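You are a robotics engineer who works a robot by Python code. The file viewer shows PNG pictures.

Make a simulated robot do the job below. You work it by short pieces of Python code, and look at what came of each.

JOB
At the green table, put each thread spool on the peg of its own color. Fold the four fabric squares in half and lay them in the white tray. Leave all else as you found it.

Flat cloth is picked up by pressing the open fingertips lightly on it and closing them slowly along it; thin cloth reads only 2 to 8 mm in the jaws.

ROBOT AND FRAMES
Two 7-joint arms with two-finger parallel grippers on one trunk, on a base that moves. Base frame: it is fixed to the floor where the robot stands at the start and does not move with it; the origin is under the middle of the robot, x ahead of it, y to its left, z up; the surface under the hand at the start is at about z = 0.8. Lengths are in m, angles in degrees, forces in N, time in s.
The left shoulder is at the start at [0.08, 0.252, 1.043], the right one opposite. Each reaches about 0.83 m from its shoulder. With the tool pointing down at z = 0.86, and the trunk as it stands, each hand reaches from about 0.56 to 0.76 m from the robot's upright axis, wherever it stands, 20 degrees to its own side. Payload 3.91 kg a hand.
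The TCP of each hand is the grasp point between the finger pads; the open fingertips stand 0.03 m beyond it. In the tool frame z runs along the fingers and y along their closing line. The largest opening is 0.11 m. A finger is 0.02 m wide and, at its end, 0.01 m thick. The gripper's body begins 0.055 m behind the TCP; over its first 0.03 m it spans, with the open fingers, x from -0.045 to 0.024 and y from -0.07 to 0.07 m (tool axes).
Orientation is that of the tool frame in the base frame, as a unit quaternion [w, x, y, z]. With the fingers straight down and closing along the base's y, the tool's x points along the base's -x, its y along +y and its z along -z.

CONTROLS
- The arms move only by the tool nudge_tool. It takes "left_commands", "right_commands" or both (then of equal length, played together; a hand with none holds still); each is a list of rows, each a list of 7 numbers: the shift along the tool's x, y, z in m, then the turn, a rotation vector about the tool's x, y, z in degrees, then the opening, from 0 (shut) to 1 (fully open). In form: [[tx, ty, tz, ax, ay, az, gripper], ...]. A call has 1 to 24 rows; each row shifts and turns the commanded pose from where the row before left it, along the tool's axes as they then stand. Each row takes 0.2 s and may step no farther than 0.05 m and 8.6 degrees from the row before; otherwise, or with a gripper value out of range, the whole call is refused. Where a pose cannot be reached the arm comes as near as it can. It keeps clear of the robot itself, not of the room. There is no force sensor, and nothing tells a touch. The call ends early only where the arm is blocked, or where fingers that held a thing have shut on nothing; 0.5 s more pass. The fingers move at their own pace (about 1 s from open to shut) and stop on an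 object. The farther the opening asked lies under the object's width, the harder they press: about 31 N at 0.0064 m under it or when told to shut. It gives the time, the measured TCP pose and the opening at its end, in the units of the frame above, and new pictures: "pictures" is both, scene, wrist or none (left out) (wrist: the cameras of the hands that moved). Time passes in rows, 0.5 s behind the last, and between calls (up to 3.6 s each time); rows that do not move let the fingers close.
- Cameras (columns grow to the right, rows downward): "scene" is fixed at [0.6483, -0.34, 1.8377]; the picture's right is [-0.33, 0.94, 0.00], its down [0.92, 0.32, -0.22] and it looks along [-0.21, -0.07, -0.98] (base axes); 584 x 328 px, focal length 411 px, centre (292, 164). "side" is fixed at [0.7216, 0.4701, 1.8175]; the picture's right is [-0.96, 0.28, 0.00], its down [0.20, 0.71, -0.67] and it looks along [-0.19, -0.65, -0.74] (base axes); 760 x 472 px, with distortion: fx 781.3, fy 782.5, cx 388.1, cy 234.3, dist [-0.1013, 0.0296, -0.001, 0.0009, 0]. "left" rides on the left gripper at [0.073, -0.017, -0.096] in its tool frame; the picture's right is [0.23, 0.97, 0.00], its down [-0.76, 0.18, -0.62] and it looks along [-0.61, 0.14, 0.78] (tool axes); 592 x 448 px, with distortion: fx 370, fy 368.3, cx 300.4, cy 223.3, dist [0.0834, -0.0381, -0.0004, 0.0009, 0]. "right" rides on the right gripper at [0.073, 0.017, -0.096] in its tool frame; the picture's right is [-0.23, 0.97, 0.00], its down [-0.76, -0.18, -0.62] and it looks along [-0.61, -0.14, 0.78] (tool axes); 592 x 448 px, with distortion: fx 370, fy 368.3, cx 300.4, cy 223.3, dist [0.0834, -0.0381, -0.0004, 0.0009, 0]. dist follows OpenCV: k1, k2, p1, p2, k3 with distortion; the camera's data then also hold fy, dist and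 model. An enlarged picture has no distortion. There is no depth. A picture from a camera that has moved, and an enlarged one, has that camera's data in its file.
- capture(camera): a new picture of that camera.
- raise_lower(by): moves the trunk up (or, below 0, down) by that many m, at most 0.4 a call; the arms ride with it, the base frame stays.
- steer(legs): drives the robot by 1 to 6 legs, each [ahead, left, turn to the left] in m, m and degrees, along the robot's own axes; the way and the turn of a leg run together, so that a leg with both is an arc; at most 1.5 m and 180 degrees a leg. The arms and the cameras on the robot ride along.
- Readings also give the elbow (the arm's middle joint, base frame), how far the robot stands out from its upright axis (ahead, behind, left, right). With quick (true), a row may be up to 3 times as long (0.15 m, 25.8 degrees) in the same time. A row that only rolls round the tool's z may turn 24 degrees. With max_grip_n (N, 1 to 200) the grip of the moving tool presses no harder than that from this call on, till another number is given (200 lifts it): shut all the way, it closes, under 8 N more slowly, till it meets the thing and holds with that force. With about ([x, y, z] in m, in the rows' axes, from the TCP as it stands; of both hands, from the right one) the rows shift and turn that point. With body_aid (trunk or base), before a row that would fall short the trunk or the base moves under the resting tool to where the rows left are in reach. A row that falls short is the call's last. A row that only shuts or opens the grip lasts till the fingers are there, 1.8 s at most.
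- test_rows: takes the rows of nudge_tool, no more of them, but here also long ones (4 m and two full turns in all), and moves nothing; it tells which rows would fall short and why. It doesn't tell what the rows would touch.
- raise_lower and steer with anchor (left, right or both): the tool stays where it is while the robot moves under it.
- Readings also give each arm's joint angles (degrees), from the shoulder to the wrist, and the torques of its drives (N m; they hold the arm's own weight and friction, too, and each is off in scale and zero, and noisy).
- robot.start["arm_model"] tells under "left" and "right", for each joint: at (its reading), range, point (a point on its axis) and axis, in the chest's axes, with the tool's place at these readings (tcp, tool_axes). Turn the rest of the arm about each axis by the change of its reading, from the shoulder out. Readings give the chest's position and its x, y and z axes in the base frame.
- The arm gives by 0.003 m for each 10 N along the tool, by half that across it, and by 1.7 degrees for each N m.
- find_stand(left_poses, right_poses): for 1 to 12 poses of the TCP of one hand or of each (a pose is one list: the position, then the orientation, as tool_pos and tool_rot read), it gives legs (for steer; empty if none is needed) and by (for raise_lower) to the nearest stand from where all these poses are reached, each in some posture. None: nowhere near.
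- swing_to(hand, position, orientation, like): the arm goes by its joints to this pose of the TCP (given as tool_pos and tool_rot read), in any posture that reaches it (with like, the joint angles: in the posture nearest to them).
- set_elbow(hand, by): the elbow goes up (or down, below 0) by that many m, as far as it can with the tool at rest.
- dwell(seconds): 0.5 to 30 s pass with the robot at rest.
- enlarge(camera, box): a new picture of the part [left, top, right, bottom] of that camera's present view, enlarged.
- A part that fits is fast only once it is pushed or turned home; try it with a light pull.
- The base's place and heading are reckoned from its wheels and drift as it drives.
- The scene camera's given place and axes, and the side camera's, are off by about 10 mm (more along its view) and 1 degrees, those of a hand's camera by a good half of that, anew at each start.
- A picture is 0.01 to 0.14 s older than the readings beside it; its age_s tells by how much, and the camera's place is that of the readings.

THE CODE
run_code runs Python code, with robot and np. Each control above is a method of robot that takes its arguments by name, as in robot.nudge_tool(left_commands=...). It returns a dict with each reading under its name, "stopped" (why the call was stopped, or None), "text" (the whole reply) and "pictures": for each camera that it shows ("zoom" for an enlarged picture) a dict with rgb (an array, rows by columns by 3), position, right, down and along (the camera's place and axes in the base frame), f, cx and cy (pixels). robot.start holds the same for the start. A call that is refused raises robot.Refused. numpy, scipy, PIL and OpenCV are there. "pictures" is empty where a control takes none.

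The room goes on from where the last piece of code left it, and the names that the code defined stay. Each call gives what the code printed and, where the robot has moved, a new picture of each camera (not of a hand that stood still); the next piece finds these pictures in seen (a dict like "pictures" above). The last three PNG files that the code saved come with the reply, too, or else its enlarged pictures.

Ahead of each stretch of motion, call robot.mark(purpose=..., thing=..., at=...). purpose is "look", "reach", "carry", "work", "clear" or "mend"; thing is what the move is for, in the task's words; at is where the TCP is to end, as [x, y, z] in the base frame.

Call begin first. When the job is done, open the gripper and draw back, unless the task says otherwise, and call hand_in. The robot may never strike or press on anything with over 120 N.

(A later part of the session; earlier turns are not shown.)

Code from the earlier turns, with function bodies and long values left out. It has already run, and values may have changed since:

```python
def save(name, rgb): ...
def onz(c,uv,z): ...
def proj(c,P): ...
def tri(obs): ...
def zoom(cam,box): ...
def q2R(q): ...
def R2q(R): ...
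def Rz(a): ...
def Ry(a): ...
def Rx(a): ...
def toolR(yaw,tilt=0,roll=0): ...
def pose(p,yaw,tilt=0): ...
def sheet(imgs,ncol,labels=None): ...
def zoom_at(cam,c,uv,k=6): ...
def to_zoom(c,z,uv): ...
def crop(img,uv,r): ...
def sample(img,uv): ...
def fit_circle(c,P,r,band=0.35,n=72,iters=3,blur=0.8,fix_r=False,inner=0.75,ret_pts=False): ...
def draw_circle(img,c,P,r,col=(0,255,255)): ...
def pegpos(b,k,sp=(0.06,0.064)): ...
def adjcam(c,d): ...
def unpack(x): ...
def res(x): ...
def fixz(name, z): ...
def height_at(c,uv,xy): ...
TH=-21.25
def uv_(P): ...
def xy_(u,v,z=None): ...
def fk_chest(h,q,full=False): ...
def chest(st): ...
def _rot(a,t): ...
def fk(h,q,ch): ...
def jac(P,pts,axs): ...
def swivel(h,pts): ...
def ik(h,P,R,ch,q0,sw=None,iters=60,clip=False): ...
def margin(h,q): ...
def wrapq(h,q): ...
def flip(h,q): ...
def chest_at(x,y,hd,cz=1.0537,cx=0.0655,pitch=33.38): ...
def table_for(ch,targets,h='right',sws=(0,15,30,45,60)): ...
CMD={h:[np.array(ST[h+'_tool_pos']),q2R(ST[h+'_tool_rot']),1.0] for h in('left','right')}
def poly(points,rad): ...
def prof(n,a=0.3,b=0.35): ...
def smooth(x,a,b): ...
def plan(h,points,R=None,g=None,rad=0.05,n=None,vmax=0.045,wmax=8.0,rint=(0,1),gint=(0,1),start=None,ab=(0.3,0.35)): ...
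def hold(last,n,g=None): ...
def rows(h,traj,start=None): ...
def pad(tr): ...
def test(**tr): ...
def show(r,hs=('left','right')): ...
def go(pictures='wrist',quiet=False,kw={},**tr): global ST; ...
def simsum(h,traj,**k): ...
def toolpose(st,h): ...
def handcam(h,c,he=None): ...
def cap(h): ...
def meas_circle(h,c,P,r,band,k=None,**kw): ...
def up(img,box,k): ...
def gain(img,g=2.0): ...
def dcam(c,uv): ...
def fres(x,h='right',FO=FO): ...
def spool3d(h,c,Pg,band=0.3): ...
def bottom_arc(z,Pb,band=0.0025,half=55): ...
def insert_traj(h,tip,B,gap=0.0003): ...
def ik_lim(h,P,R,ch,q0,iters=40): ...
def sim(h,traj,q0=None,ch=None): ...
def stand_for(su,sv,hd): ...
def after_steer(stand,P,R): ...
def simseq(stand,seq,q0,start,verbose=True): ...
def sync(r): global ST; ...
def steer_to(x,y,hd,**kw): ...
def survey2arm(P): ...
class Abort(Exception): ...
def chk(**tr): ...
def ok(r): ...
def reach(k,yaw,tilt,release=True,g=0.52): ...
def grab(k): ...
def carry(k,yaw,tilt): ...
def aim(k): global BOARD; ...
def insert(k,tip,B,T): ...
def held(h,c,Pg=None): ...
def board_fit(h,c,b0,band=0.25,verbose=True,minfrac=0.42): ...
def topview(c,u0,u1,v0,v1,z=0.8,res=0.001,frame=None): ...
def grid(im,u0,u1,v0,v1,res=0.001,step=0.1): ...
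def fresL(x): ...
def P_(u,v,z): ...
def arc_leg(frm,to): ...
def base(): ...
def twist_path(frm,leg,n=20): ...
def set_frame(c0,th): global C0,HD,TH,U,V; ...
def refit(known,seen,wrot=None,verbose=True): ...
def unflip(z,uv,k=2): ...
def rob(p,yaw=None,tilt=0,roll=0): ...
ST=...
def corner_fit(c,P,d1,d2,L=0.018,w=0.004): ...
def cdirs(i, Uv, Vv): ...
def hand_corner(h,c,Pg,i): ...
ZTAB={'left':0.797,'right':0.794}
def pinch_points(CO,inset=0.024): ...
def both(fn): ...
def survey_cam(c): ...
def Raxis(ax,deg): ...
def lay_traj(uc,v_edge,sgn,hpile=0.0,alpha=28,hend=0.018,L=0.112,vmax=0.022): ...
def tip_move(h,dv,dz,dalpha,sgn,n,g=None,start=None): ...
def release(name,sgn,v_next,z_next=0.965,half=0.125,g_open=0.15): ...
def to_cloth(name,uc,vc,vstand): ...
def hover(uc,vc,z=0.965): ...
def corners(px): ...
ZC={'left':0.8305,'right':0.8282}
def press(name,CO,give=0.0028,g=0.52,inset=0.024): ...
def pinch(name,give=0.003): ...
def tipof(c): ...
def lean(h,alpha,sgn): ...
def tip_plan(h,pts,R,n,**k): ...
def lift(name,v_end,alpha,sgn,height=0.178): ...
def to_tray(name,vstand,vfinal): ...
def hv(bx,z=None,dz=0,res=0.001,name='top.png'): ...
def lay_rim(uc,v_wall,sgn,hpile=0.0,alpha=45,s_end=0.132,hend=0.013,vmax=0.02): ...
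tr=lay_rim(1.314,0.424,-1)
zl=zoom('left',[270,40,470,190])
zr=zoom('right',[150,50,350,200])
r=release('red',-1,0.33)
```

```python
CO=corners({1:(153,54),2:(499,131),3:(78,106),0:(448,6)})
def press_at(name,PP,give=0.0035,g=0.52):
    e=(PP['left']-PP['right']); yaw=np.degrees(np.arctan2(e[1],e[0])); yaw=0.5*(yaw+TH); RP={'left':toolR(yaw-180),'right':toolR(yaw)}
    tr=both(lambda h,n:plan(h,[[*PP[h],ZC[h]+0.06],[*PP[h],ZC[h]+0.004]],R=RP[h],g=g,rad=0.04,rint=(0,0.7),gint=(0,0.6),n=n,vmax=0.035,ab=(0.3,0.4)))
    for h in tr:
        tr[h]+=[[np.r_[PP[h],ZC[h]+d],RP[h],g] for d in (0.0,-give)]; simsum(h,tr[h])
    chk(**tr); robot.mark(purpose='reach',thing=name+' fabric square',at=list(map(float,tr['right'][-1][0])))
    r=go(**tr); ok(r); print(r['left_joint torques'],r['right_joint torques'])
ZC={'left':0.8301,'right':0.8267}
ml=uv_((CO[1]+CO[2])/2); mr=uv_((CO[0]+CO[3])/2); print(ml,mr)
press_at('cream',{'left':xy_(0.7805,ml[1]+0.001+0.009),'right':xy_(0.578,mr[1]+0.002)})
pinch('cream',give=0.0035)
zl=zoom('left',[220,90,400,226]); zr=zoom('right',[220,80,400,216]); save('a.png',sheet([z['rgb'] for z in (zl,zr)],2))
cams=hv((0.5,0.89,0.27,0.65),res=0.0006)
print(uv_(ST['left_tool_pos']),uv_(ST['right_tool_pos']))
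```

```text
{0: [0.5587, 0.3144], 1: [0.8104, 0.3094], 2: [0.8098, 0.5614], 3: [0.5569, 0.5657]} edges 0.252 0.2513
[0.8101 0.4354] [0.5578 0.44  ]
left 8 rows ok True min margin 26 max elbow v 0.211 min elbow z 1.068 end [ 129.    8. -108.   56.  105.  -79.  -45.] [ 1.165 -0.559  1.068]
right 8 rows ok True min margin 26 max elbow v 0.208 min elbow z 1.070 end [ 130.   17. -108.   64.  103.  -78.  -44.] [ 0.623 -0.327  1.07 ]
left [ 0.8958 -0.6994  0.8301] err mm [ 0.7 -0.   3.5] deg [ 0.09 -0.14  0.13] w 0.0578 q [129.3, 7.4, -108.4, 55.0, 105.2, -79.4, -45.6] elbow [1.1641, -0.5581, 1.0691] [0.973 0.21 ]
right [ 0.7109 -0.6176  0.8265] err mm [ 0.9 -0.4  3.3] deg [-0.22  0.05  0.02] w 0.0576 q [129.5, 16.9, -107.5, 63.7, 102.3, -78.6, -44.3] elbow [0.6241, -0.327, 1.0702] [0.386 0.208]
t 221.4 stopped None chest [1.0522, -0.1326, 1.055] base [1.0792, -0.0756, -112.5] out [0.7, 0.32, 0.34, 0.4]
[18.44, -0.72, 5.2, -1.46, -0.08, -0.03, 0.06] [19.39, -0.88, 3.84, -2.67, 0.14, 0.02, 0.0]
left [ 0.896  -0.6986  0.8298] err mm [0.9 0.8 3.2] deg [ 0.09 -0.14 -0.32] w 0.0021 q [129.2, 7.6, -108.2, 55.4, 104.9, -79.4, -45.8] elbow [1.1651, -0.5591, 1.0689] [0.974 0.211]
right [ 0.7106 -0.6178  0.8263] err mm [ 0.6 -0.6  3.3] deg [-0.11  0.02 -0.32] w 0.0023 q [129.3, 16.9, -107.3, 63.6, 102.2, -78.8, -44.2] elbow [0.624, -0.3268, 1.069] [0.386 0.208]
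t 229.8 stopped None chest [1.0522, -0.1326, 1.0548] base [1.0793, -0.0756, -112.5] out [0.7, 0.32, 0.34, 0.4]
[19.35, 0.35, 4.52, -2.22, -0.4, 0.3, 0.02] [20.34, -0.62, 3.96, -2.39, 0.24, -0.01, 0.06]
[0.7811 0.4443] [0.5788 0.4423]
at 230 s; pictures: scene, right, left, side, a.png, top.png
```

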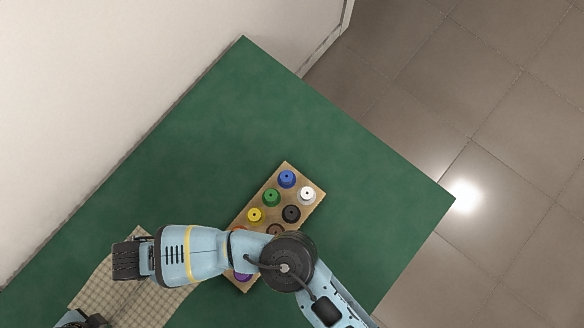

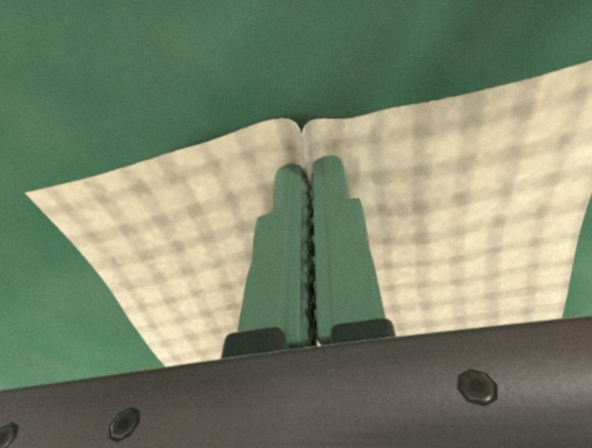

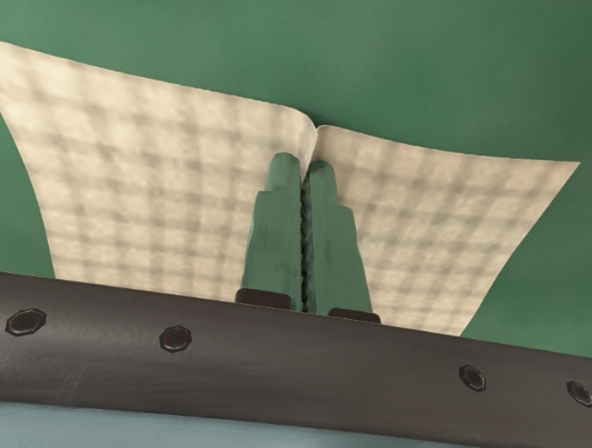

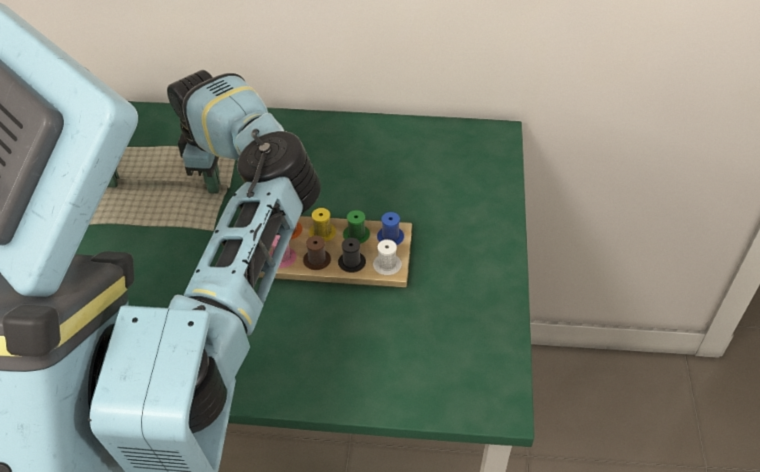

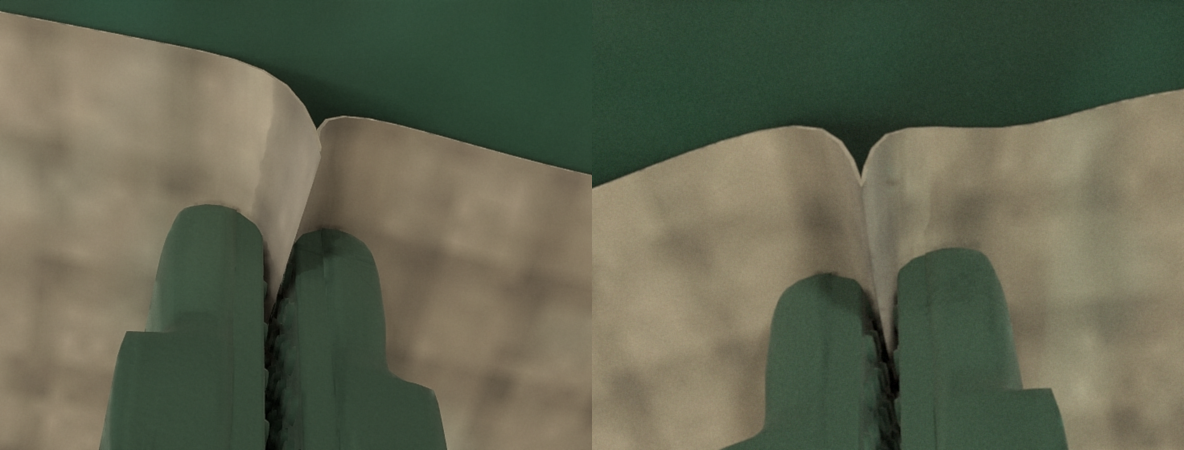

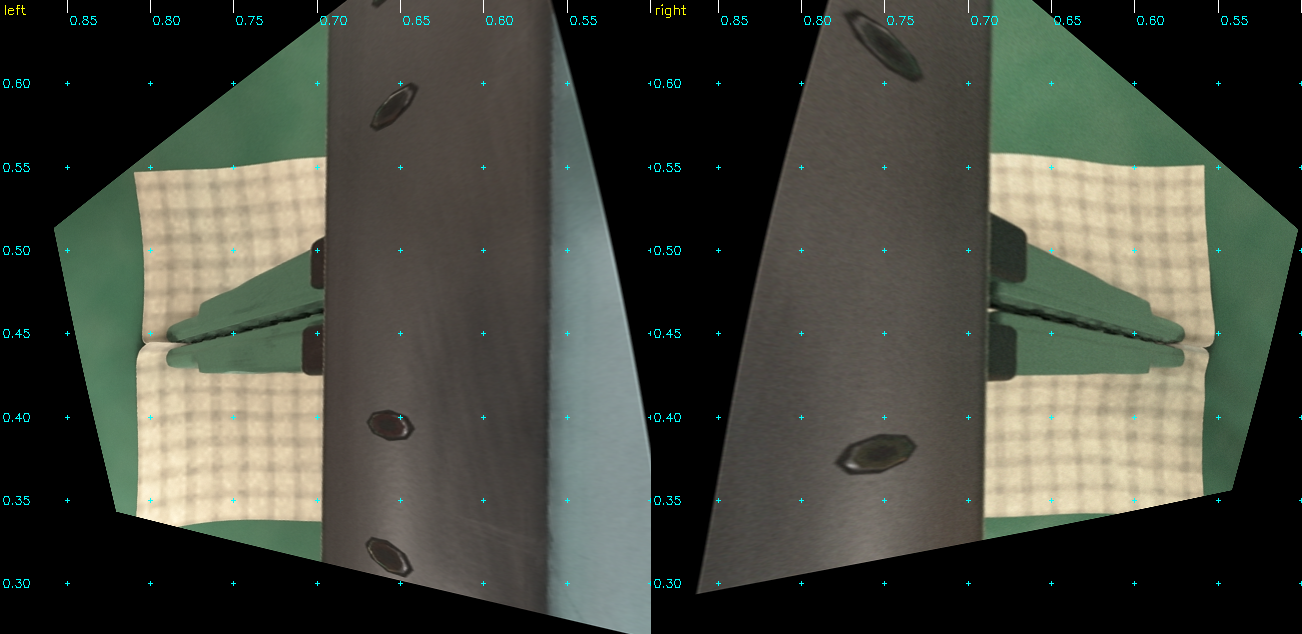

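```python
r=lift('cream',uv_(base()[:2])[1]+0.736,25,-1); ok(r)
zl=zoom('left',[180,0,440,197]); zr=zoom('right',[180,0,440,197]); save('a.png',sheet([z['rgb'] for z in (zl,zr)],2))
if min(r['left_width'],r['right_width'])>0.001:
    to_tray('cream',-0.275,0.29)
    cams=hv((1.1,1.53,0.25,0.6),dz=0.0355,res=0.0007)
```

```text
left 13 rows ok True min margin 26 max elbow v 0.210 min elbow z 1.070 end [ 143.    6. -106.   50.   97.  -74.  -47.] [ 1.161 -0.539  1.149]
right 13 rows ok True min margin 27 max elbow v 0.207 min elbow z 1.070 end [ 143.   15. -104.   58.   94.  -74.  -47.] [ 0.64  -0.318  1.147]
left [ 0.8655 -0.7708  1.0026] err mm [ 0.5 -0.4  0.4] deg [ 0.22 -0.12 -0.29] w 0.0021 q [142.9, 5.8, -105.4, 49.7, 96.7, -74.4, -47.0] elbow [1.1611, -0.54, 1.1479] [0.963 0.195]
right [ 0.6793 -0.6916  0.999 ] err mm [ 0.8 -0.3 -0.2] deg [ 0.09 -0.19 -0.15] w 0.0021 q [143.3, 14.9, -105.2, 58.0, 94.6, -73.7, -46.3] elbow [0.64, -0.3181, 1.1489] [0.397 0.194]
t 232.8 stopped None chest [1.0518, -0.1334, 1.0545] base [1.0793, -0.0756, -112.5] out [0.75, 0.32, 0.33, 0.39]
stand [ 1.33   -0.2578] -2.7273126131685927 tips [1.3676 0.4805] [1.1656 0.4701] 0.0021 0.0021
at 239 s; pictures: scene, right, left, side, a.png, top.png
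```

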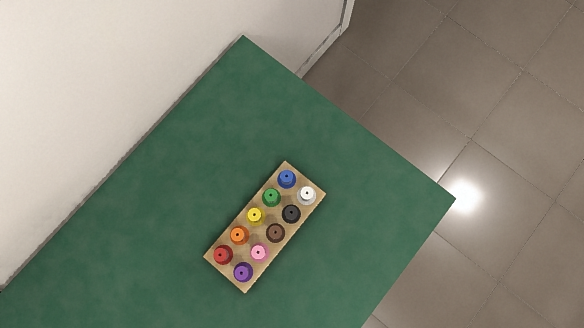

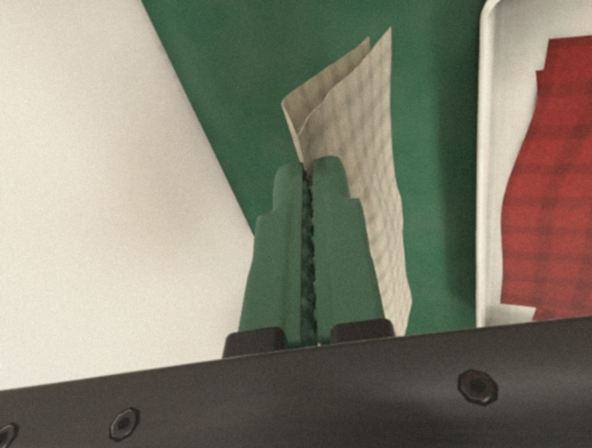

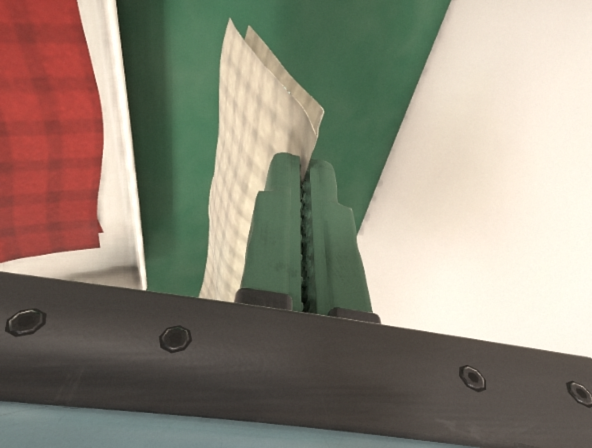

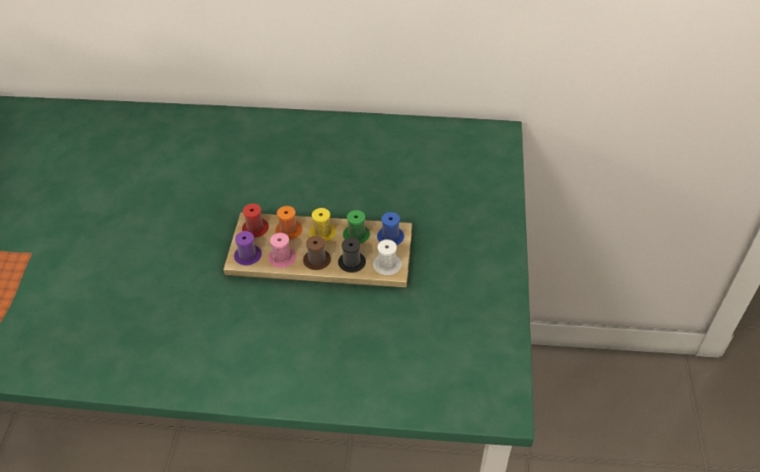

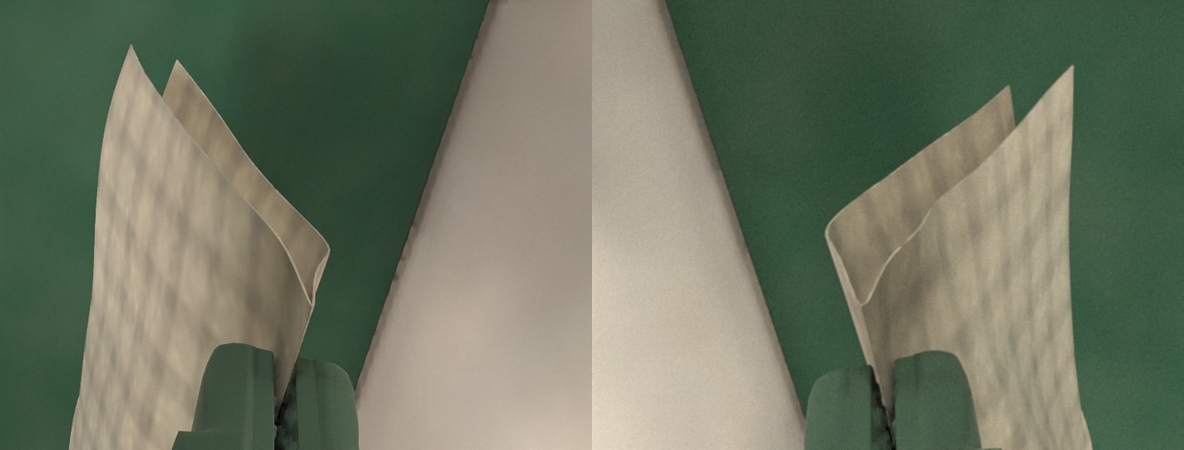

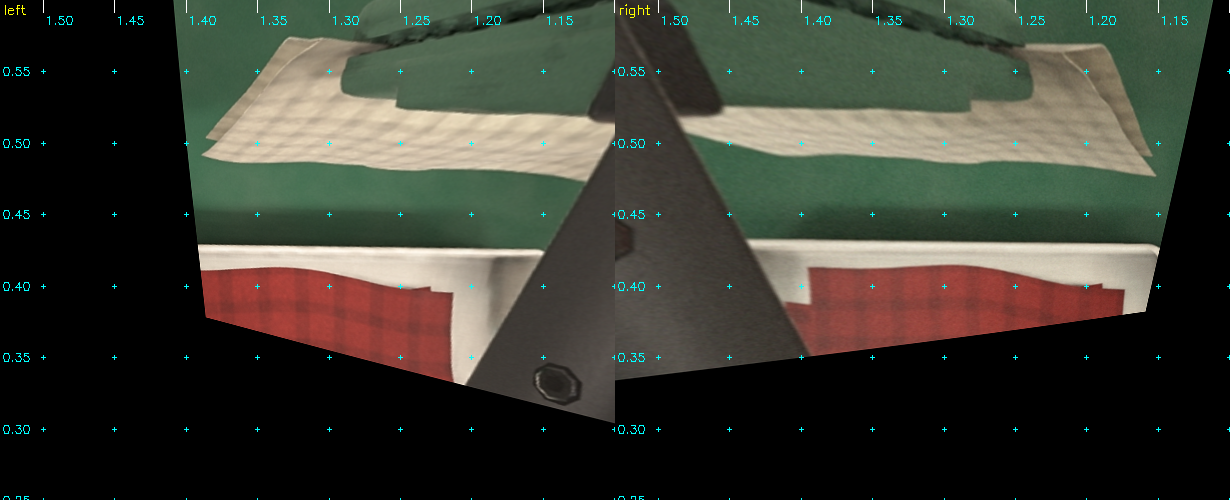

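```python
cr=cams['right']; cl=cams['left']
a=uv_(onz(cr,(549,39),ZTAB['right']+0.009)); b_=uv_(onz(cr,(500,303),ZTAB['right']+0.009)); c_=uv_(onz(cl,(101,247),ZTAB['left']+0.009))
print(a,b_,c_,' before: (1.182,0.394) (1.425,0.411) ')
du=((a[0]-1.182)+(b_[0]-1.425))/2; print(du)
tr=lay_rim(1.314+du,0.425,-1,hpile=0.008,s_end=0.130)
r=go(**tr); print(r['left_joint torques'],r['right_joint torques'])
cams=hv((1.1,1.53,0.15,0.5),dz=0.013,res=0.0007)
```

```text
[1.1827 0.3967] [1.4283 0.4142] [1.1885 0.3944]  before: (1.182,0.394) (1.425,0.411) 
0.0019655868480144
left 17 rows ok True min margin 19 max elbow v 0.151 min elbow z 1.125 end [ 142.   26. -122.  125.   44.  -74.   25.] [ 1.851 -0.77   1.125]
right 17 rows ok True min margin 22 max elbow v 0.128 min elbow z 1.121 end [ 140.   25. -121.  122.   43.  -71.   21.] [ 1.176 -0.454  1.121]
left [ 1.5482 -0.7903  0.8442] err mm [ 0.  -0.5 -0. ] deg [ 0.12 -0.11  0.16] w 0.0021 q [141.1, 26.9, -121.5, 124.6, 43.8, -74.4, 24.1] elbow [1.8529, -0.7709, 1.1229] [1.69  0.137]
right [ 1.3618 -0.7109  0.8414] err mm [-0.1 -0.   0.2] deg [ 0.11 -0.15  0.05] w 0.0021 q [139.3, 25.2, -120.0, 121.9, 42.6, -71.3, 20.0] elbow [1.173, -0.4531, 1.1149] [0.94 0.11]
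t 242.9 stopped None chest [1.6457, -0.323, 1.0547] base [1.6752, -0.2664, -115.7] out [0.57, 0.32, 0.45, 0.44]
[15.78, -0.26, 6.98, -0.8, -0.42, -0.35, 0.03] [17.61, 0.01, 5.45, -2.51, -0.28, -0.39, 0.02]
at 243 s; pictures: scene, right, left, side, top.png
```

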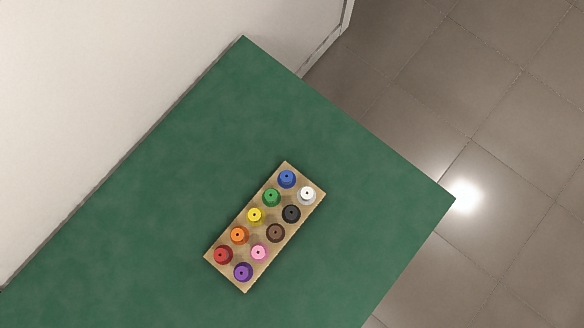

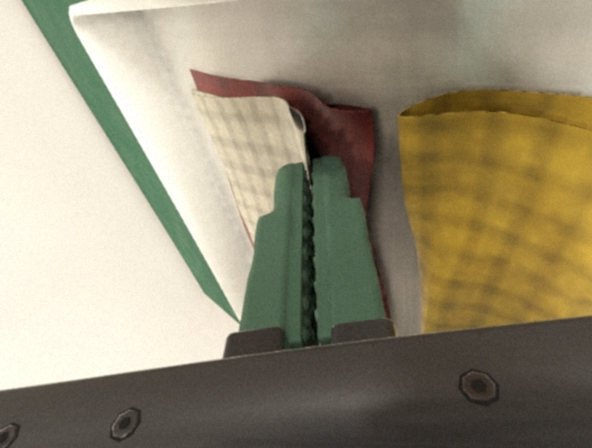

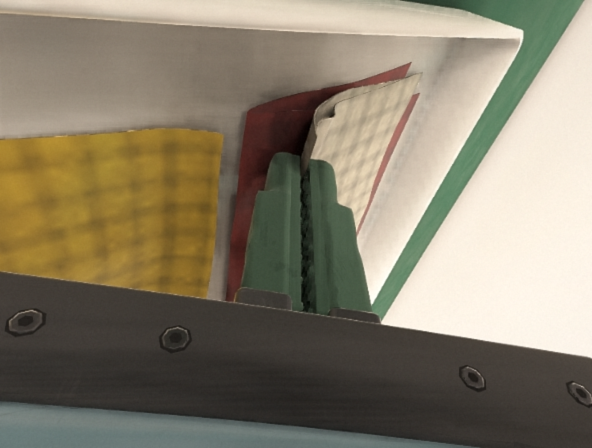

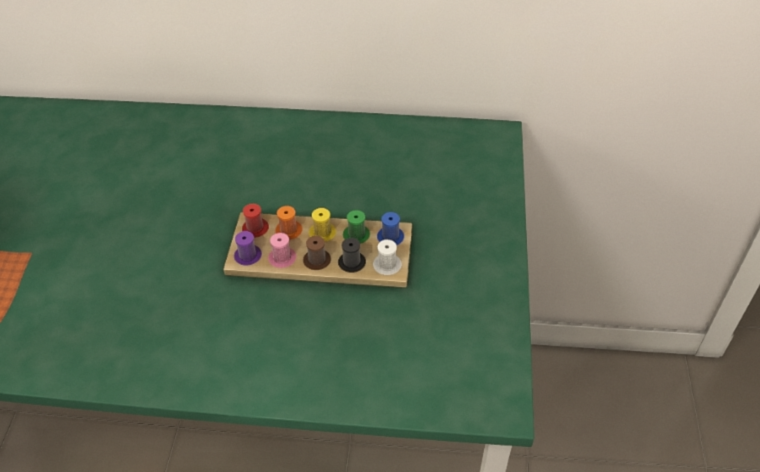

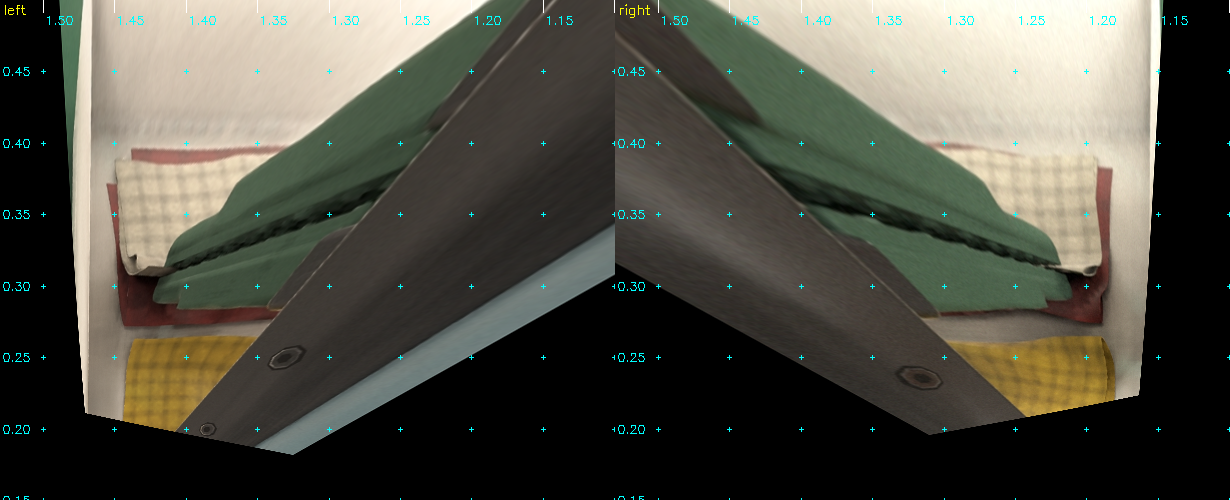

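```python
r=release('cream',-1,0.19)
cams=hv((1.1,1.53,0.08,0.48),dz=0.011,res=0.0007)
```

```text
left 15 rows ok True min margin 16 max elbow v 0.138 min elbow z 1.122 end [ 153.   35. -105.  115.  113.  -83.  -13.] [ 1.909 -0.748  1.181]
right 15 rows ok True min margin 18 max elbow v 0.110 min elbow z 1.115 end [ 152.   32. -104.  111.  113.  -83.  -18.] [ 1.16  -0.403  1.18 ]
left [ 1.6025 -0.7225  0.9655] err mm [-0.3 -0.5  0.5] deg [-0.07 -0.34 -0.21] w 0.0581 q [153.1, 35.2, -104.9, 114.2, 113.3, -83.5, -13.3] elbow [1.9082, -0.7491, 1.18] [1.733 0.096]
right [ 1.3722 -0.6245  0.9642] err mm [-0.5 -0.1 -0.8] deg [-0.34  0.07  0.24] w 0.0576 q [151.8, 32.4, -104.1, 111.3, 112.7, -83.3, -18.1] elbow [1.1589, -0.402, 1.1779] [0.907 0.069]
t 246.7 stopped None chest [1.6458, -0.3228, 1.0543] base [1.6752, -0.2664, -115.7] out [0.51, 0.32, 0.49, 0.47]
at 247 s; pictures: scene, right, left, side, top.png
```

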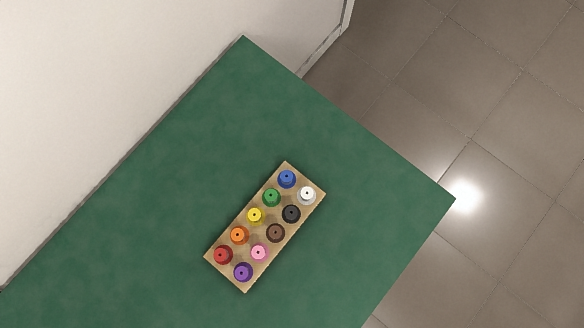

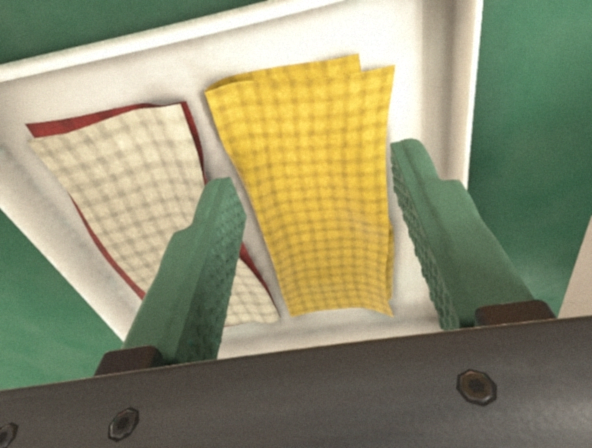

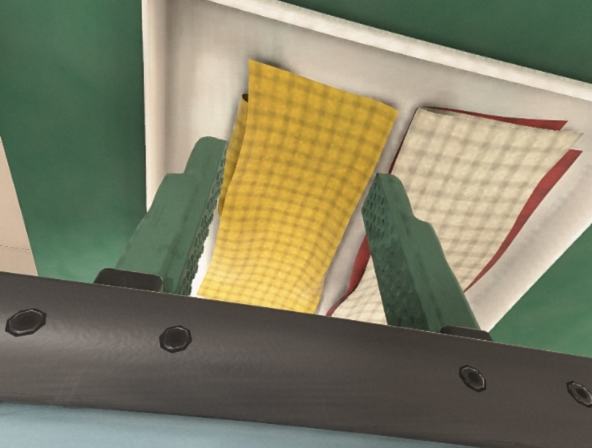

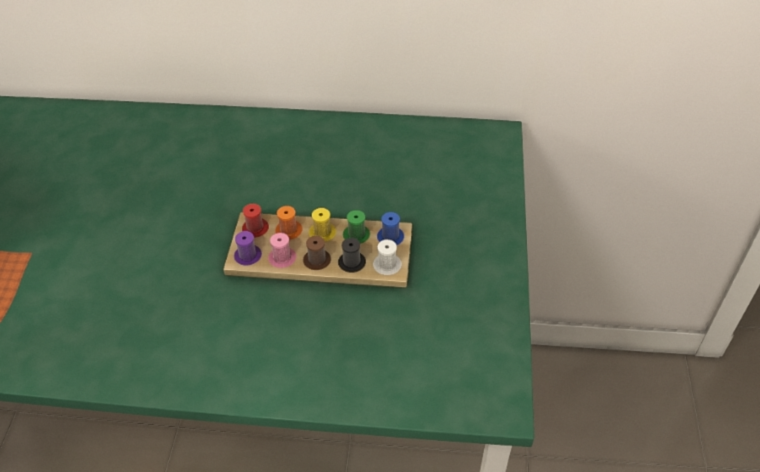

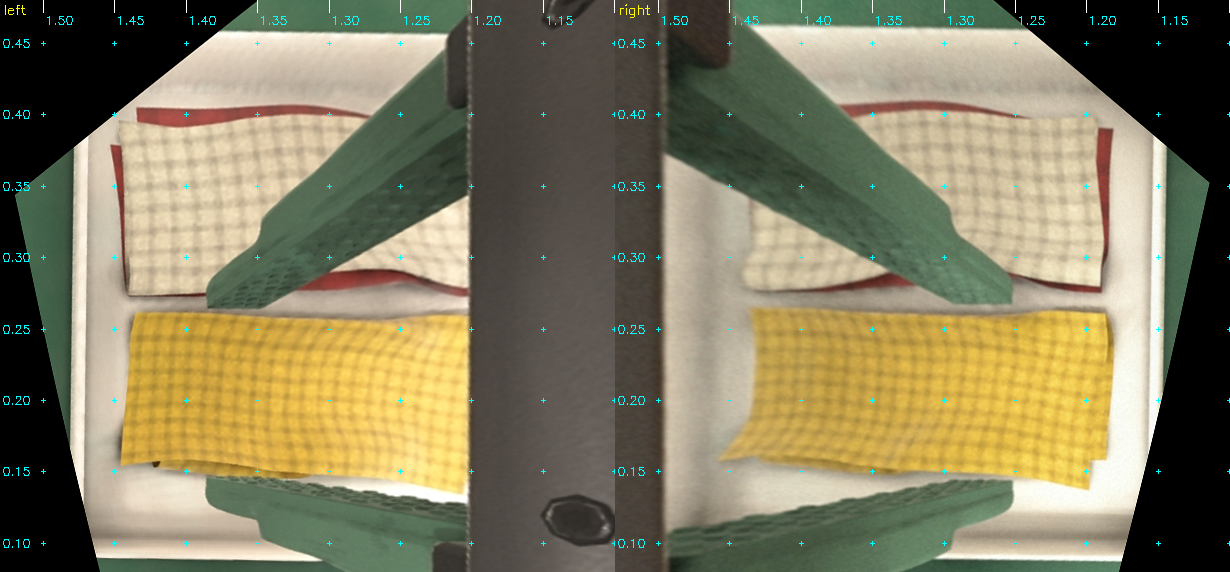

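```python
to_cloth('orange',0.988,0.14,-0.28)
cams=hv((0.8,1.19,-0.04,0.34),res=0.0006)
```

```text
stand [ 0.9797 -0.277 ] -0.5273126131685899
at 250 s; pictures: scene, right, left, side, top.png
```

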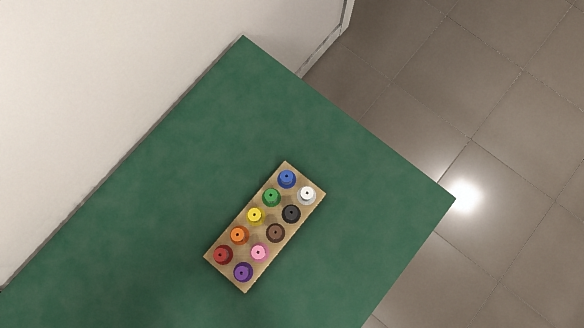

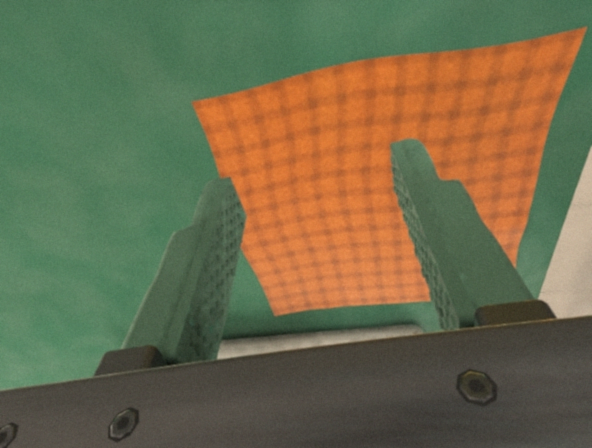

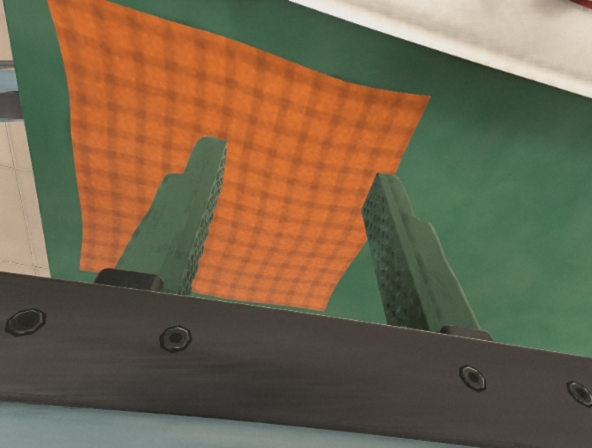

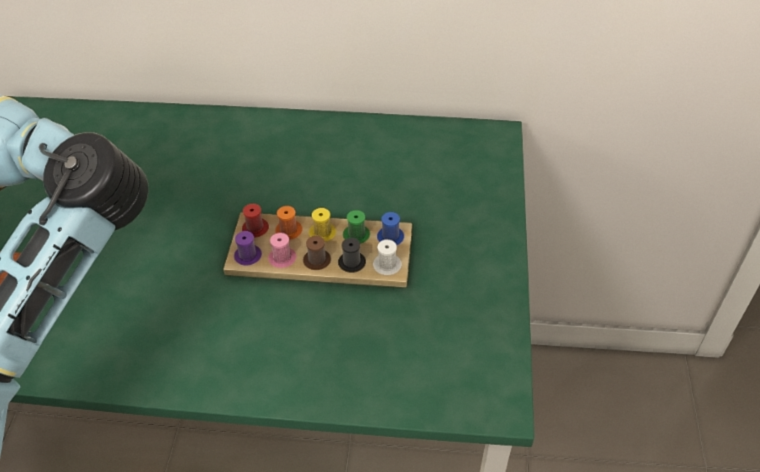

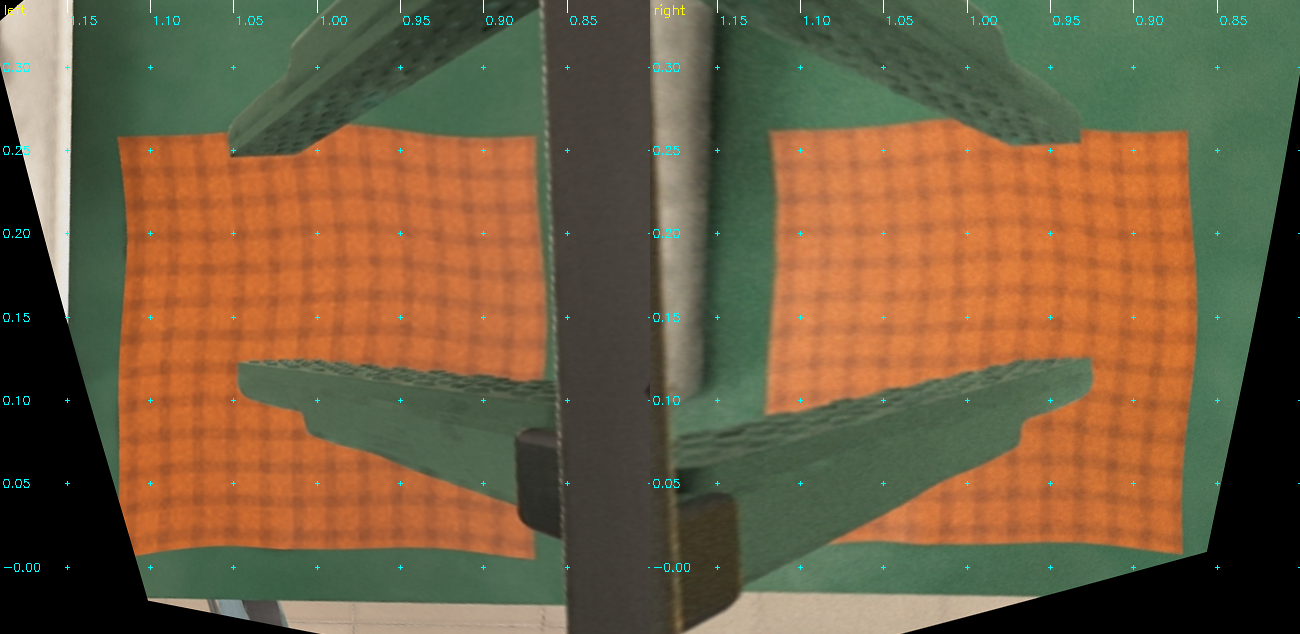

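```python
ZC={'left':0.8304,'right':0.8280}
press_at('orange',{'left':xy_(1.091,0.140),'right':xy_(0.889,0.139)},give=0.003)
pinch('orange',give=0.003)
zl=zoom('left',[220,90,400,226]); zr=zoom('right',[220,80,400,216]); save('a.png',sheet([z['rgb'] for z in (zl,zr)],2))
cams=hv((0.8,1.19,-0.04,0.34),res=0.0006)
print(uv_(ST['left_tool_pos']),uv_(ST['right_tool_pos']))
```

```text
left 8 rows ok True min margin 18 max elbow v 0.093 min elbow z 1.122 end [ 141.   31. -114.  122.   95.  -69.   -4.] [ 1.582 -0.608  1.122]
right 8 rows ok True min margin 19 max elbow v 0.103 min elbow z 1.123 end [ 141.   26. -114.  120.   96.  -69.   -1.] [ 0.864 -0.315  1.123]
left [ 1.3006 -0.5395  0.8305] err mm [ 0.5 -0.1  3.1] deg [0.36 0.04 0.16] w 0.0548 q [140.5, 31.3, -113.4, 121.5, 95.9, -70.3, -3.8] elbow [1.5852, -0.609, 1.1201] [1.381 0.093]
right [ 1.116  -0.4599  0.828 ] err mm [ 1.4 -0.3  3. ] deg [0.02 0.11 0.27] w 0.0574 q [140.1, 26.5, -113.0, 119.4, 96.2, -69.6, -1.4] elbow [0.8652, -0.3149, 1.122] [0.603 0.103]
t 252.4 stopped None chest [1.335, -0.1695, 1.0547] base [1.3607, -0.1121, -113.5] out [0.47, 0.32, 0.47, 0.45]
[13.34, -1.78, 5.06, -0.81, -0.24, 0.33, 0.11] [14.51, -0.93, 4.23, -2.02, 0.25, 0.15, 0.08]
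left [ 1.3008 -0.5387  0.8306] err mm [0.7 0.7 3.1] deg [0.36 0.04 0.16] w 0.0041 q [140.4, 31.4, -113.3, 121.6, 95.8, -70.3, -3.8] elbow [1.5852, -0.609, 1.1201] [1.381 0.093]
right [ 1.1164 -0.4604  0.8279] err mm [ 1.8 -0.8  2.9] deg [-0.05 -0.22 -0.07] w 0.006 q [139.9, 26.7, -112.8, 119.4, 96.1, -69.5, -1.2] elbow [0.8639, -0.3139, 1.1209] [0.601 0.103]
t 260.3 stopped None chest [1.3352, -0.1693, 1.0547] base [1.3607, -0.1121, -113.5] out [0.47, 0.32, 0.47, 0.45]
[14.56, -1.07, 5.64, -1.86, -0.55, 0.11, 0.09] [14.46, -0.37, 3.64, -1.87, 0.21, -0.21, 0.06]
[1.0913 0.1391] [0.891 0.139]
at 260 s; pictures: scene, right, left, side, a.png, top.png
```

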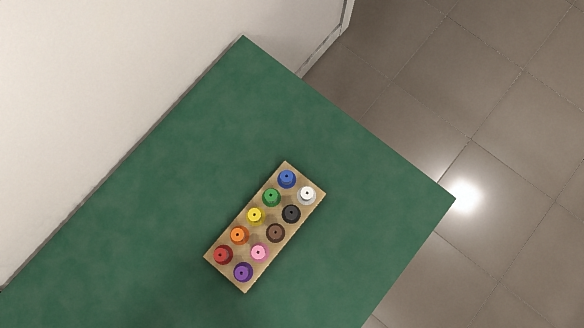

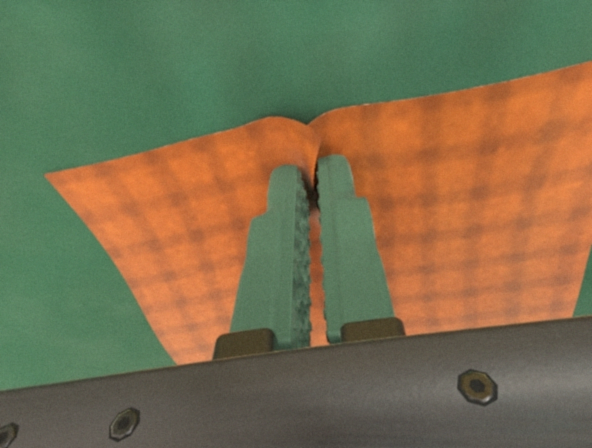

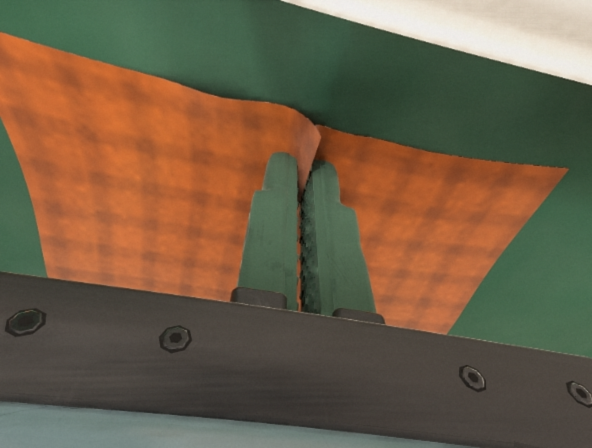

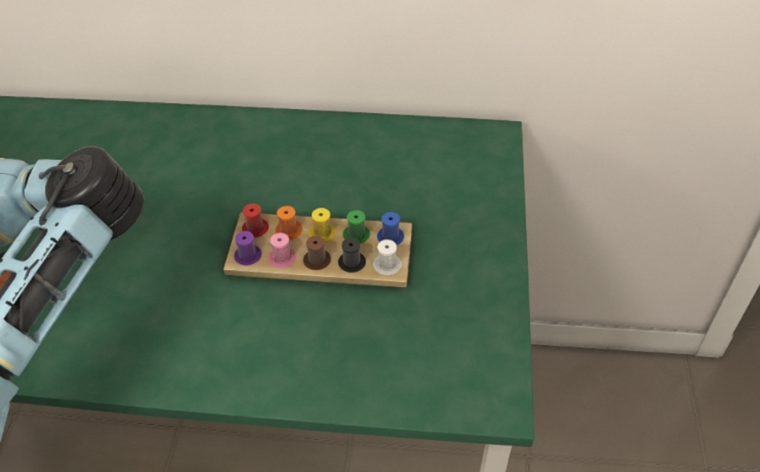

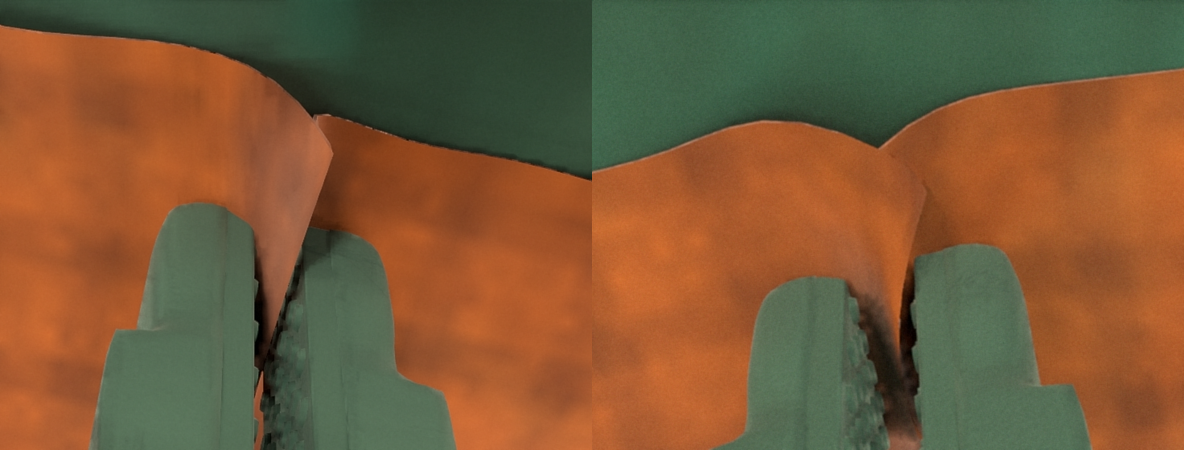

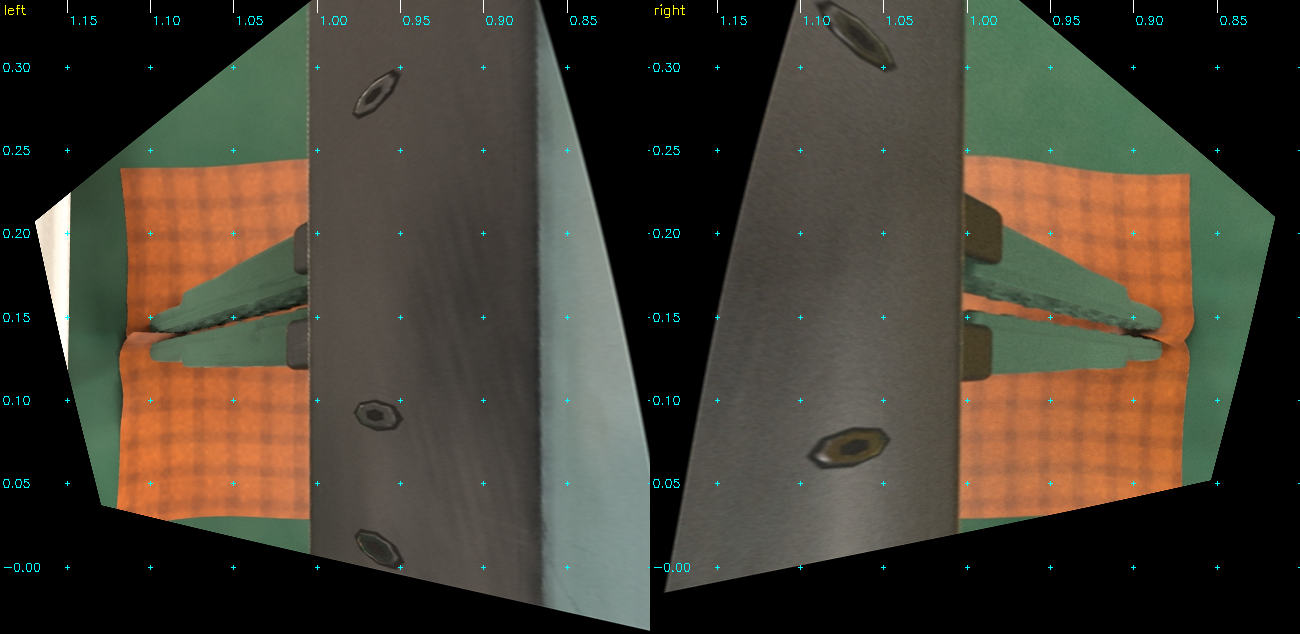

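```python
r=lift('orange',uv_(base()[:2])[1]+0.352,0,+1); ok(r)
zl=zoom('left',[180,0,440,197]); zr=zoom('right',[180,0,440,197]); save('a.png',sheet([z['rgb'] for z in (zl,zr)],2))
if min(r['left_width'],r['right_width'])>0.001:
    to_tray('orange',-0.285,0.24)
    cams=hv((1.1,1.53,-0.02,0.35),dz=0.0355,res=0.0007)
```

```text
left 11 rows ok True min margin 10 max elbow v 0.091 min elbow z 1.122 end [160.  35. -98. 127. 122. -84.  -2.] [ 1.621 -0.566  1.212]
right 11 rows ok True min margin 11 max elbow v 0.101 min elbow z 1.123 end [159.  31. -97. 125. 121. -83.   0.] [ 0.867 -0.258  1.215]
left [ 1.3265 -0.4805  1.005 ] err mm [ 1. -1. -0.] deg [ 0.36  0.04 -0.1 ] w 0.0019 q [150.2, 35.7, -87.6, 126.8, 118.5, -91.0, 1.8] elbow [1.6161, -0.5869, 1.174] [1.4  0.06]
right [ 1.1406 -0.4015  1.0026] err mm [ 1.1 -0.8  0.6] deg [-0.02 -0.11  0.02] w 0.0018 q [153.0, 30.9, -90.9, 124.7, 119.1, -87.3, 2.8] elbow [0.86, -0.2708, 1.192] [0.581 0.065]
t 263.0 stopped None chest [1.335, -0.1704, 1.0543] base [1.3607, -0.1121, -113.5] out [0.42, 0.32, 0.48, 0.46]
stand [ 1.3082 -0.2898] -0.027312613168589905 tips [1.4199 0.065 ] [1.218  0.0645] 0.0019 0.0018
at 266 s; pictures: scene, right, left, side, a.png, top.png
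```

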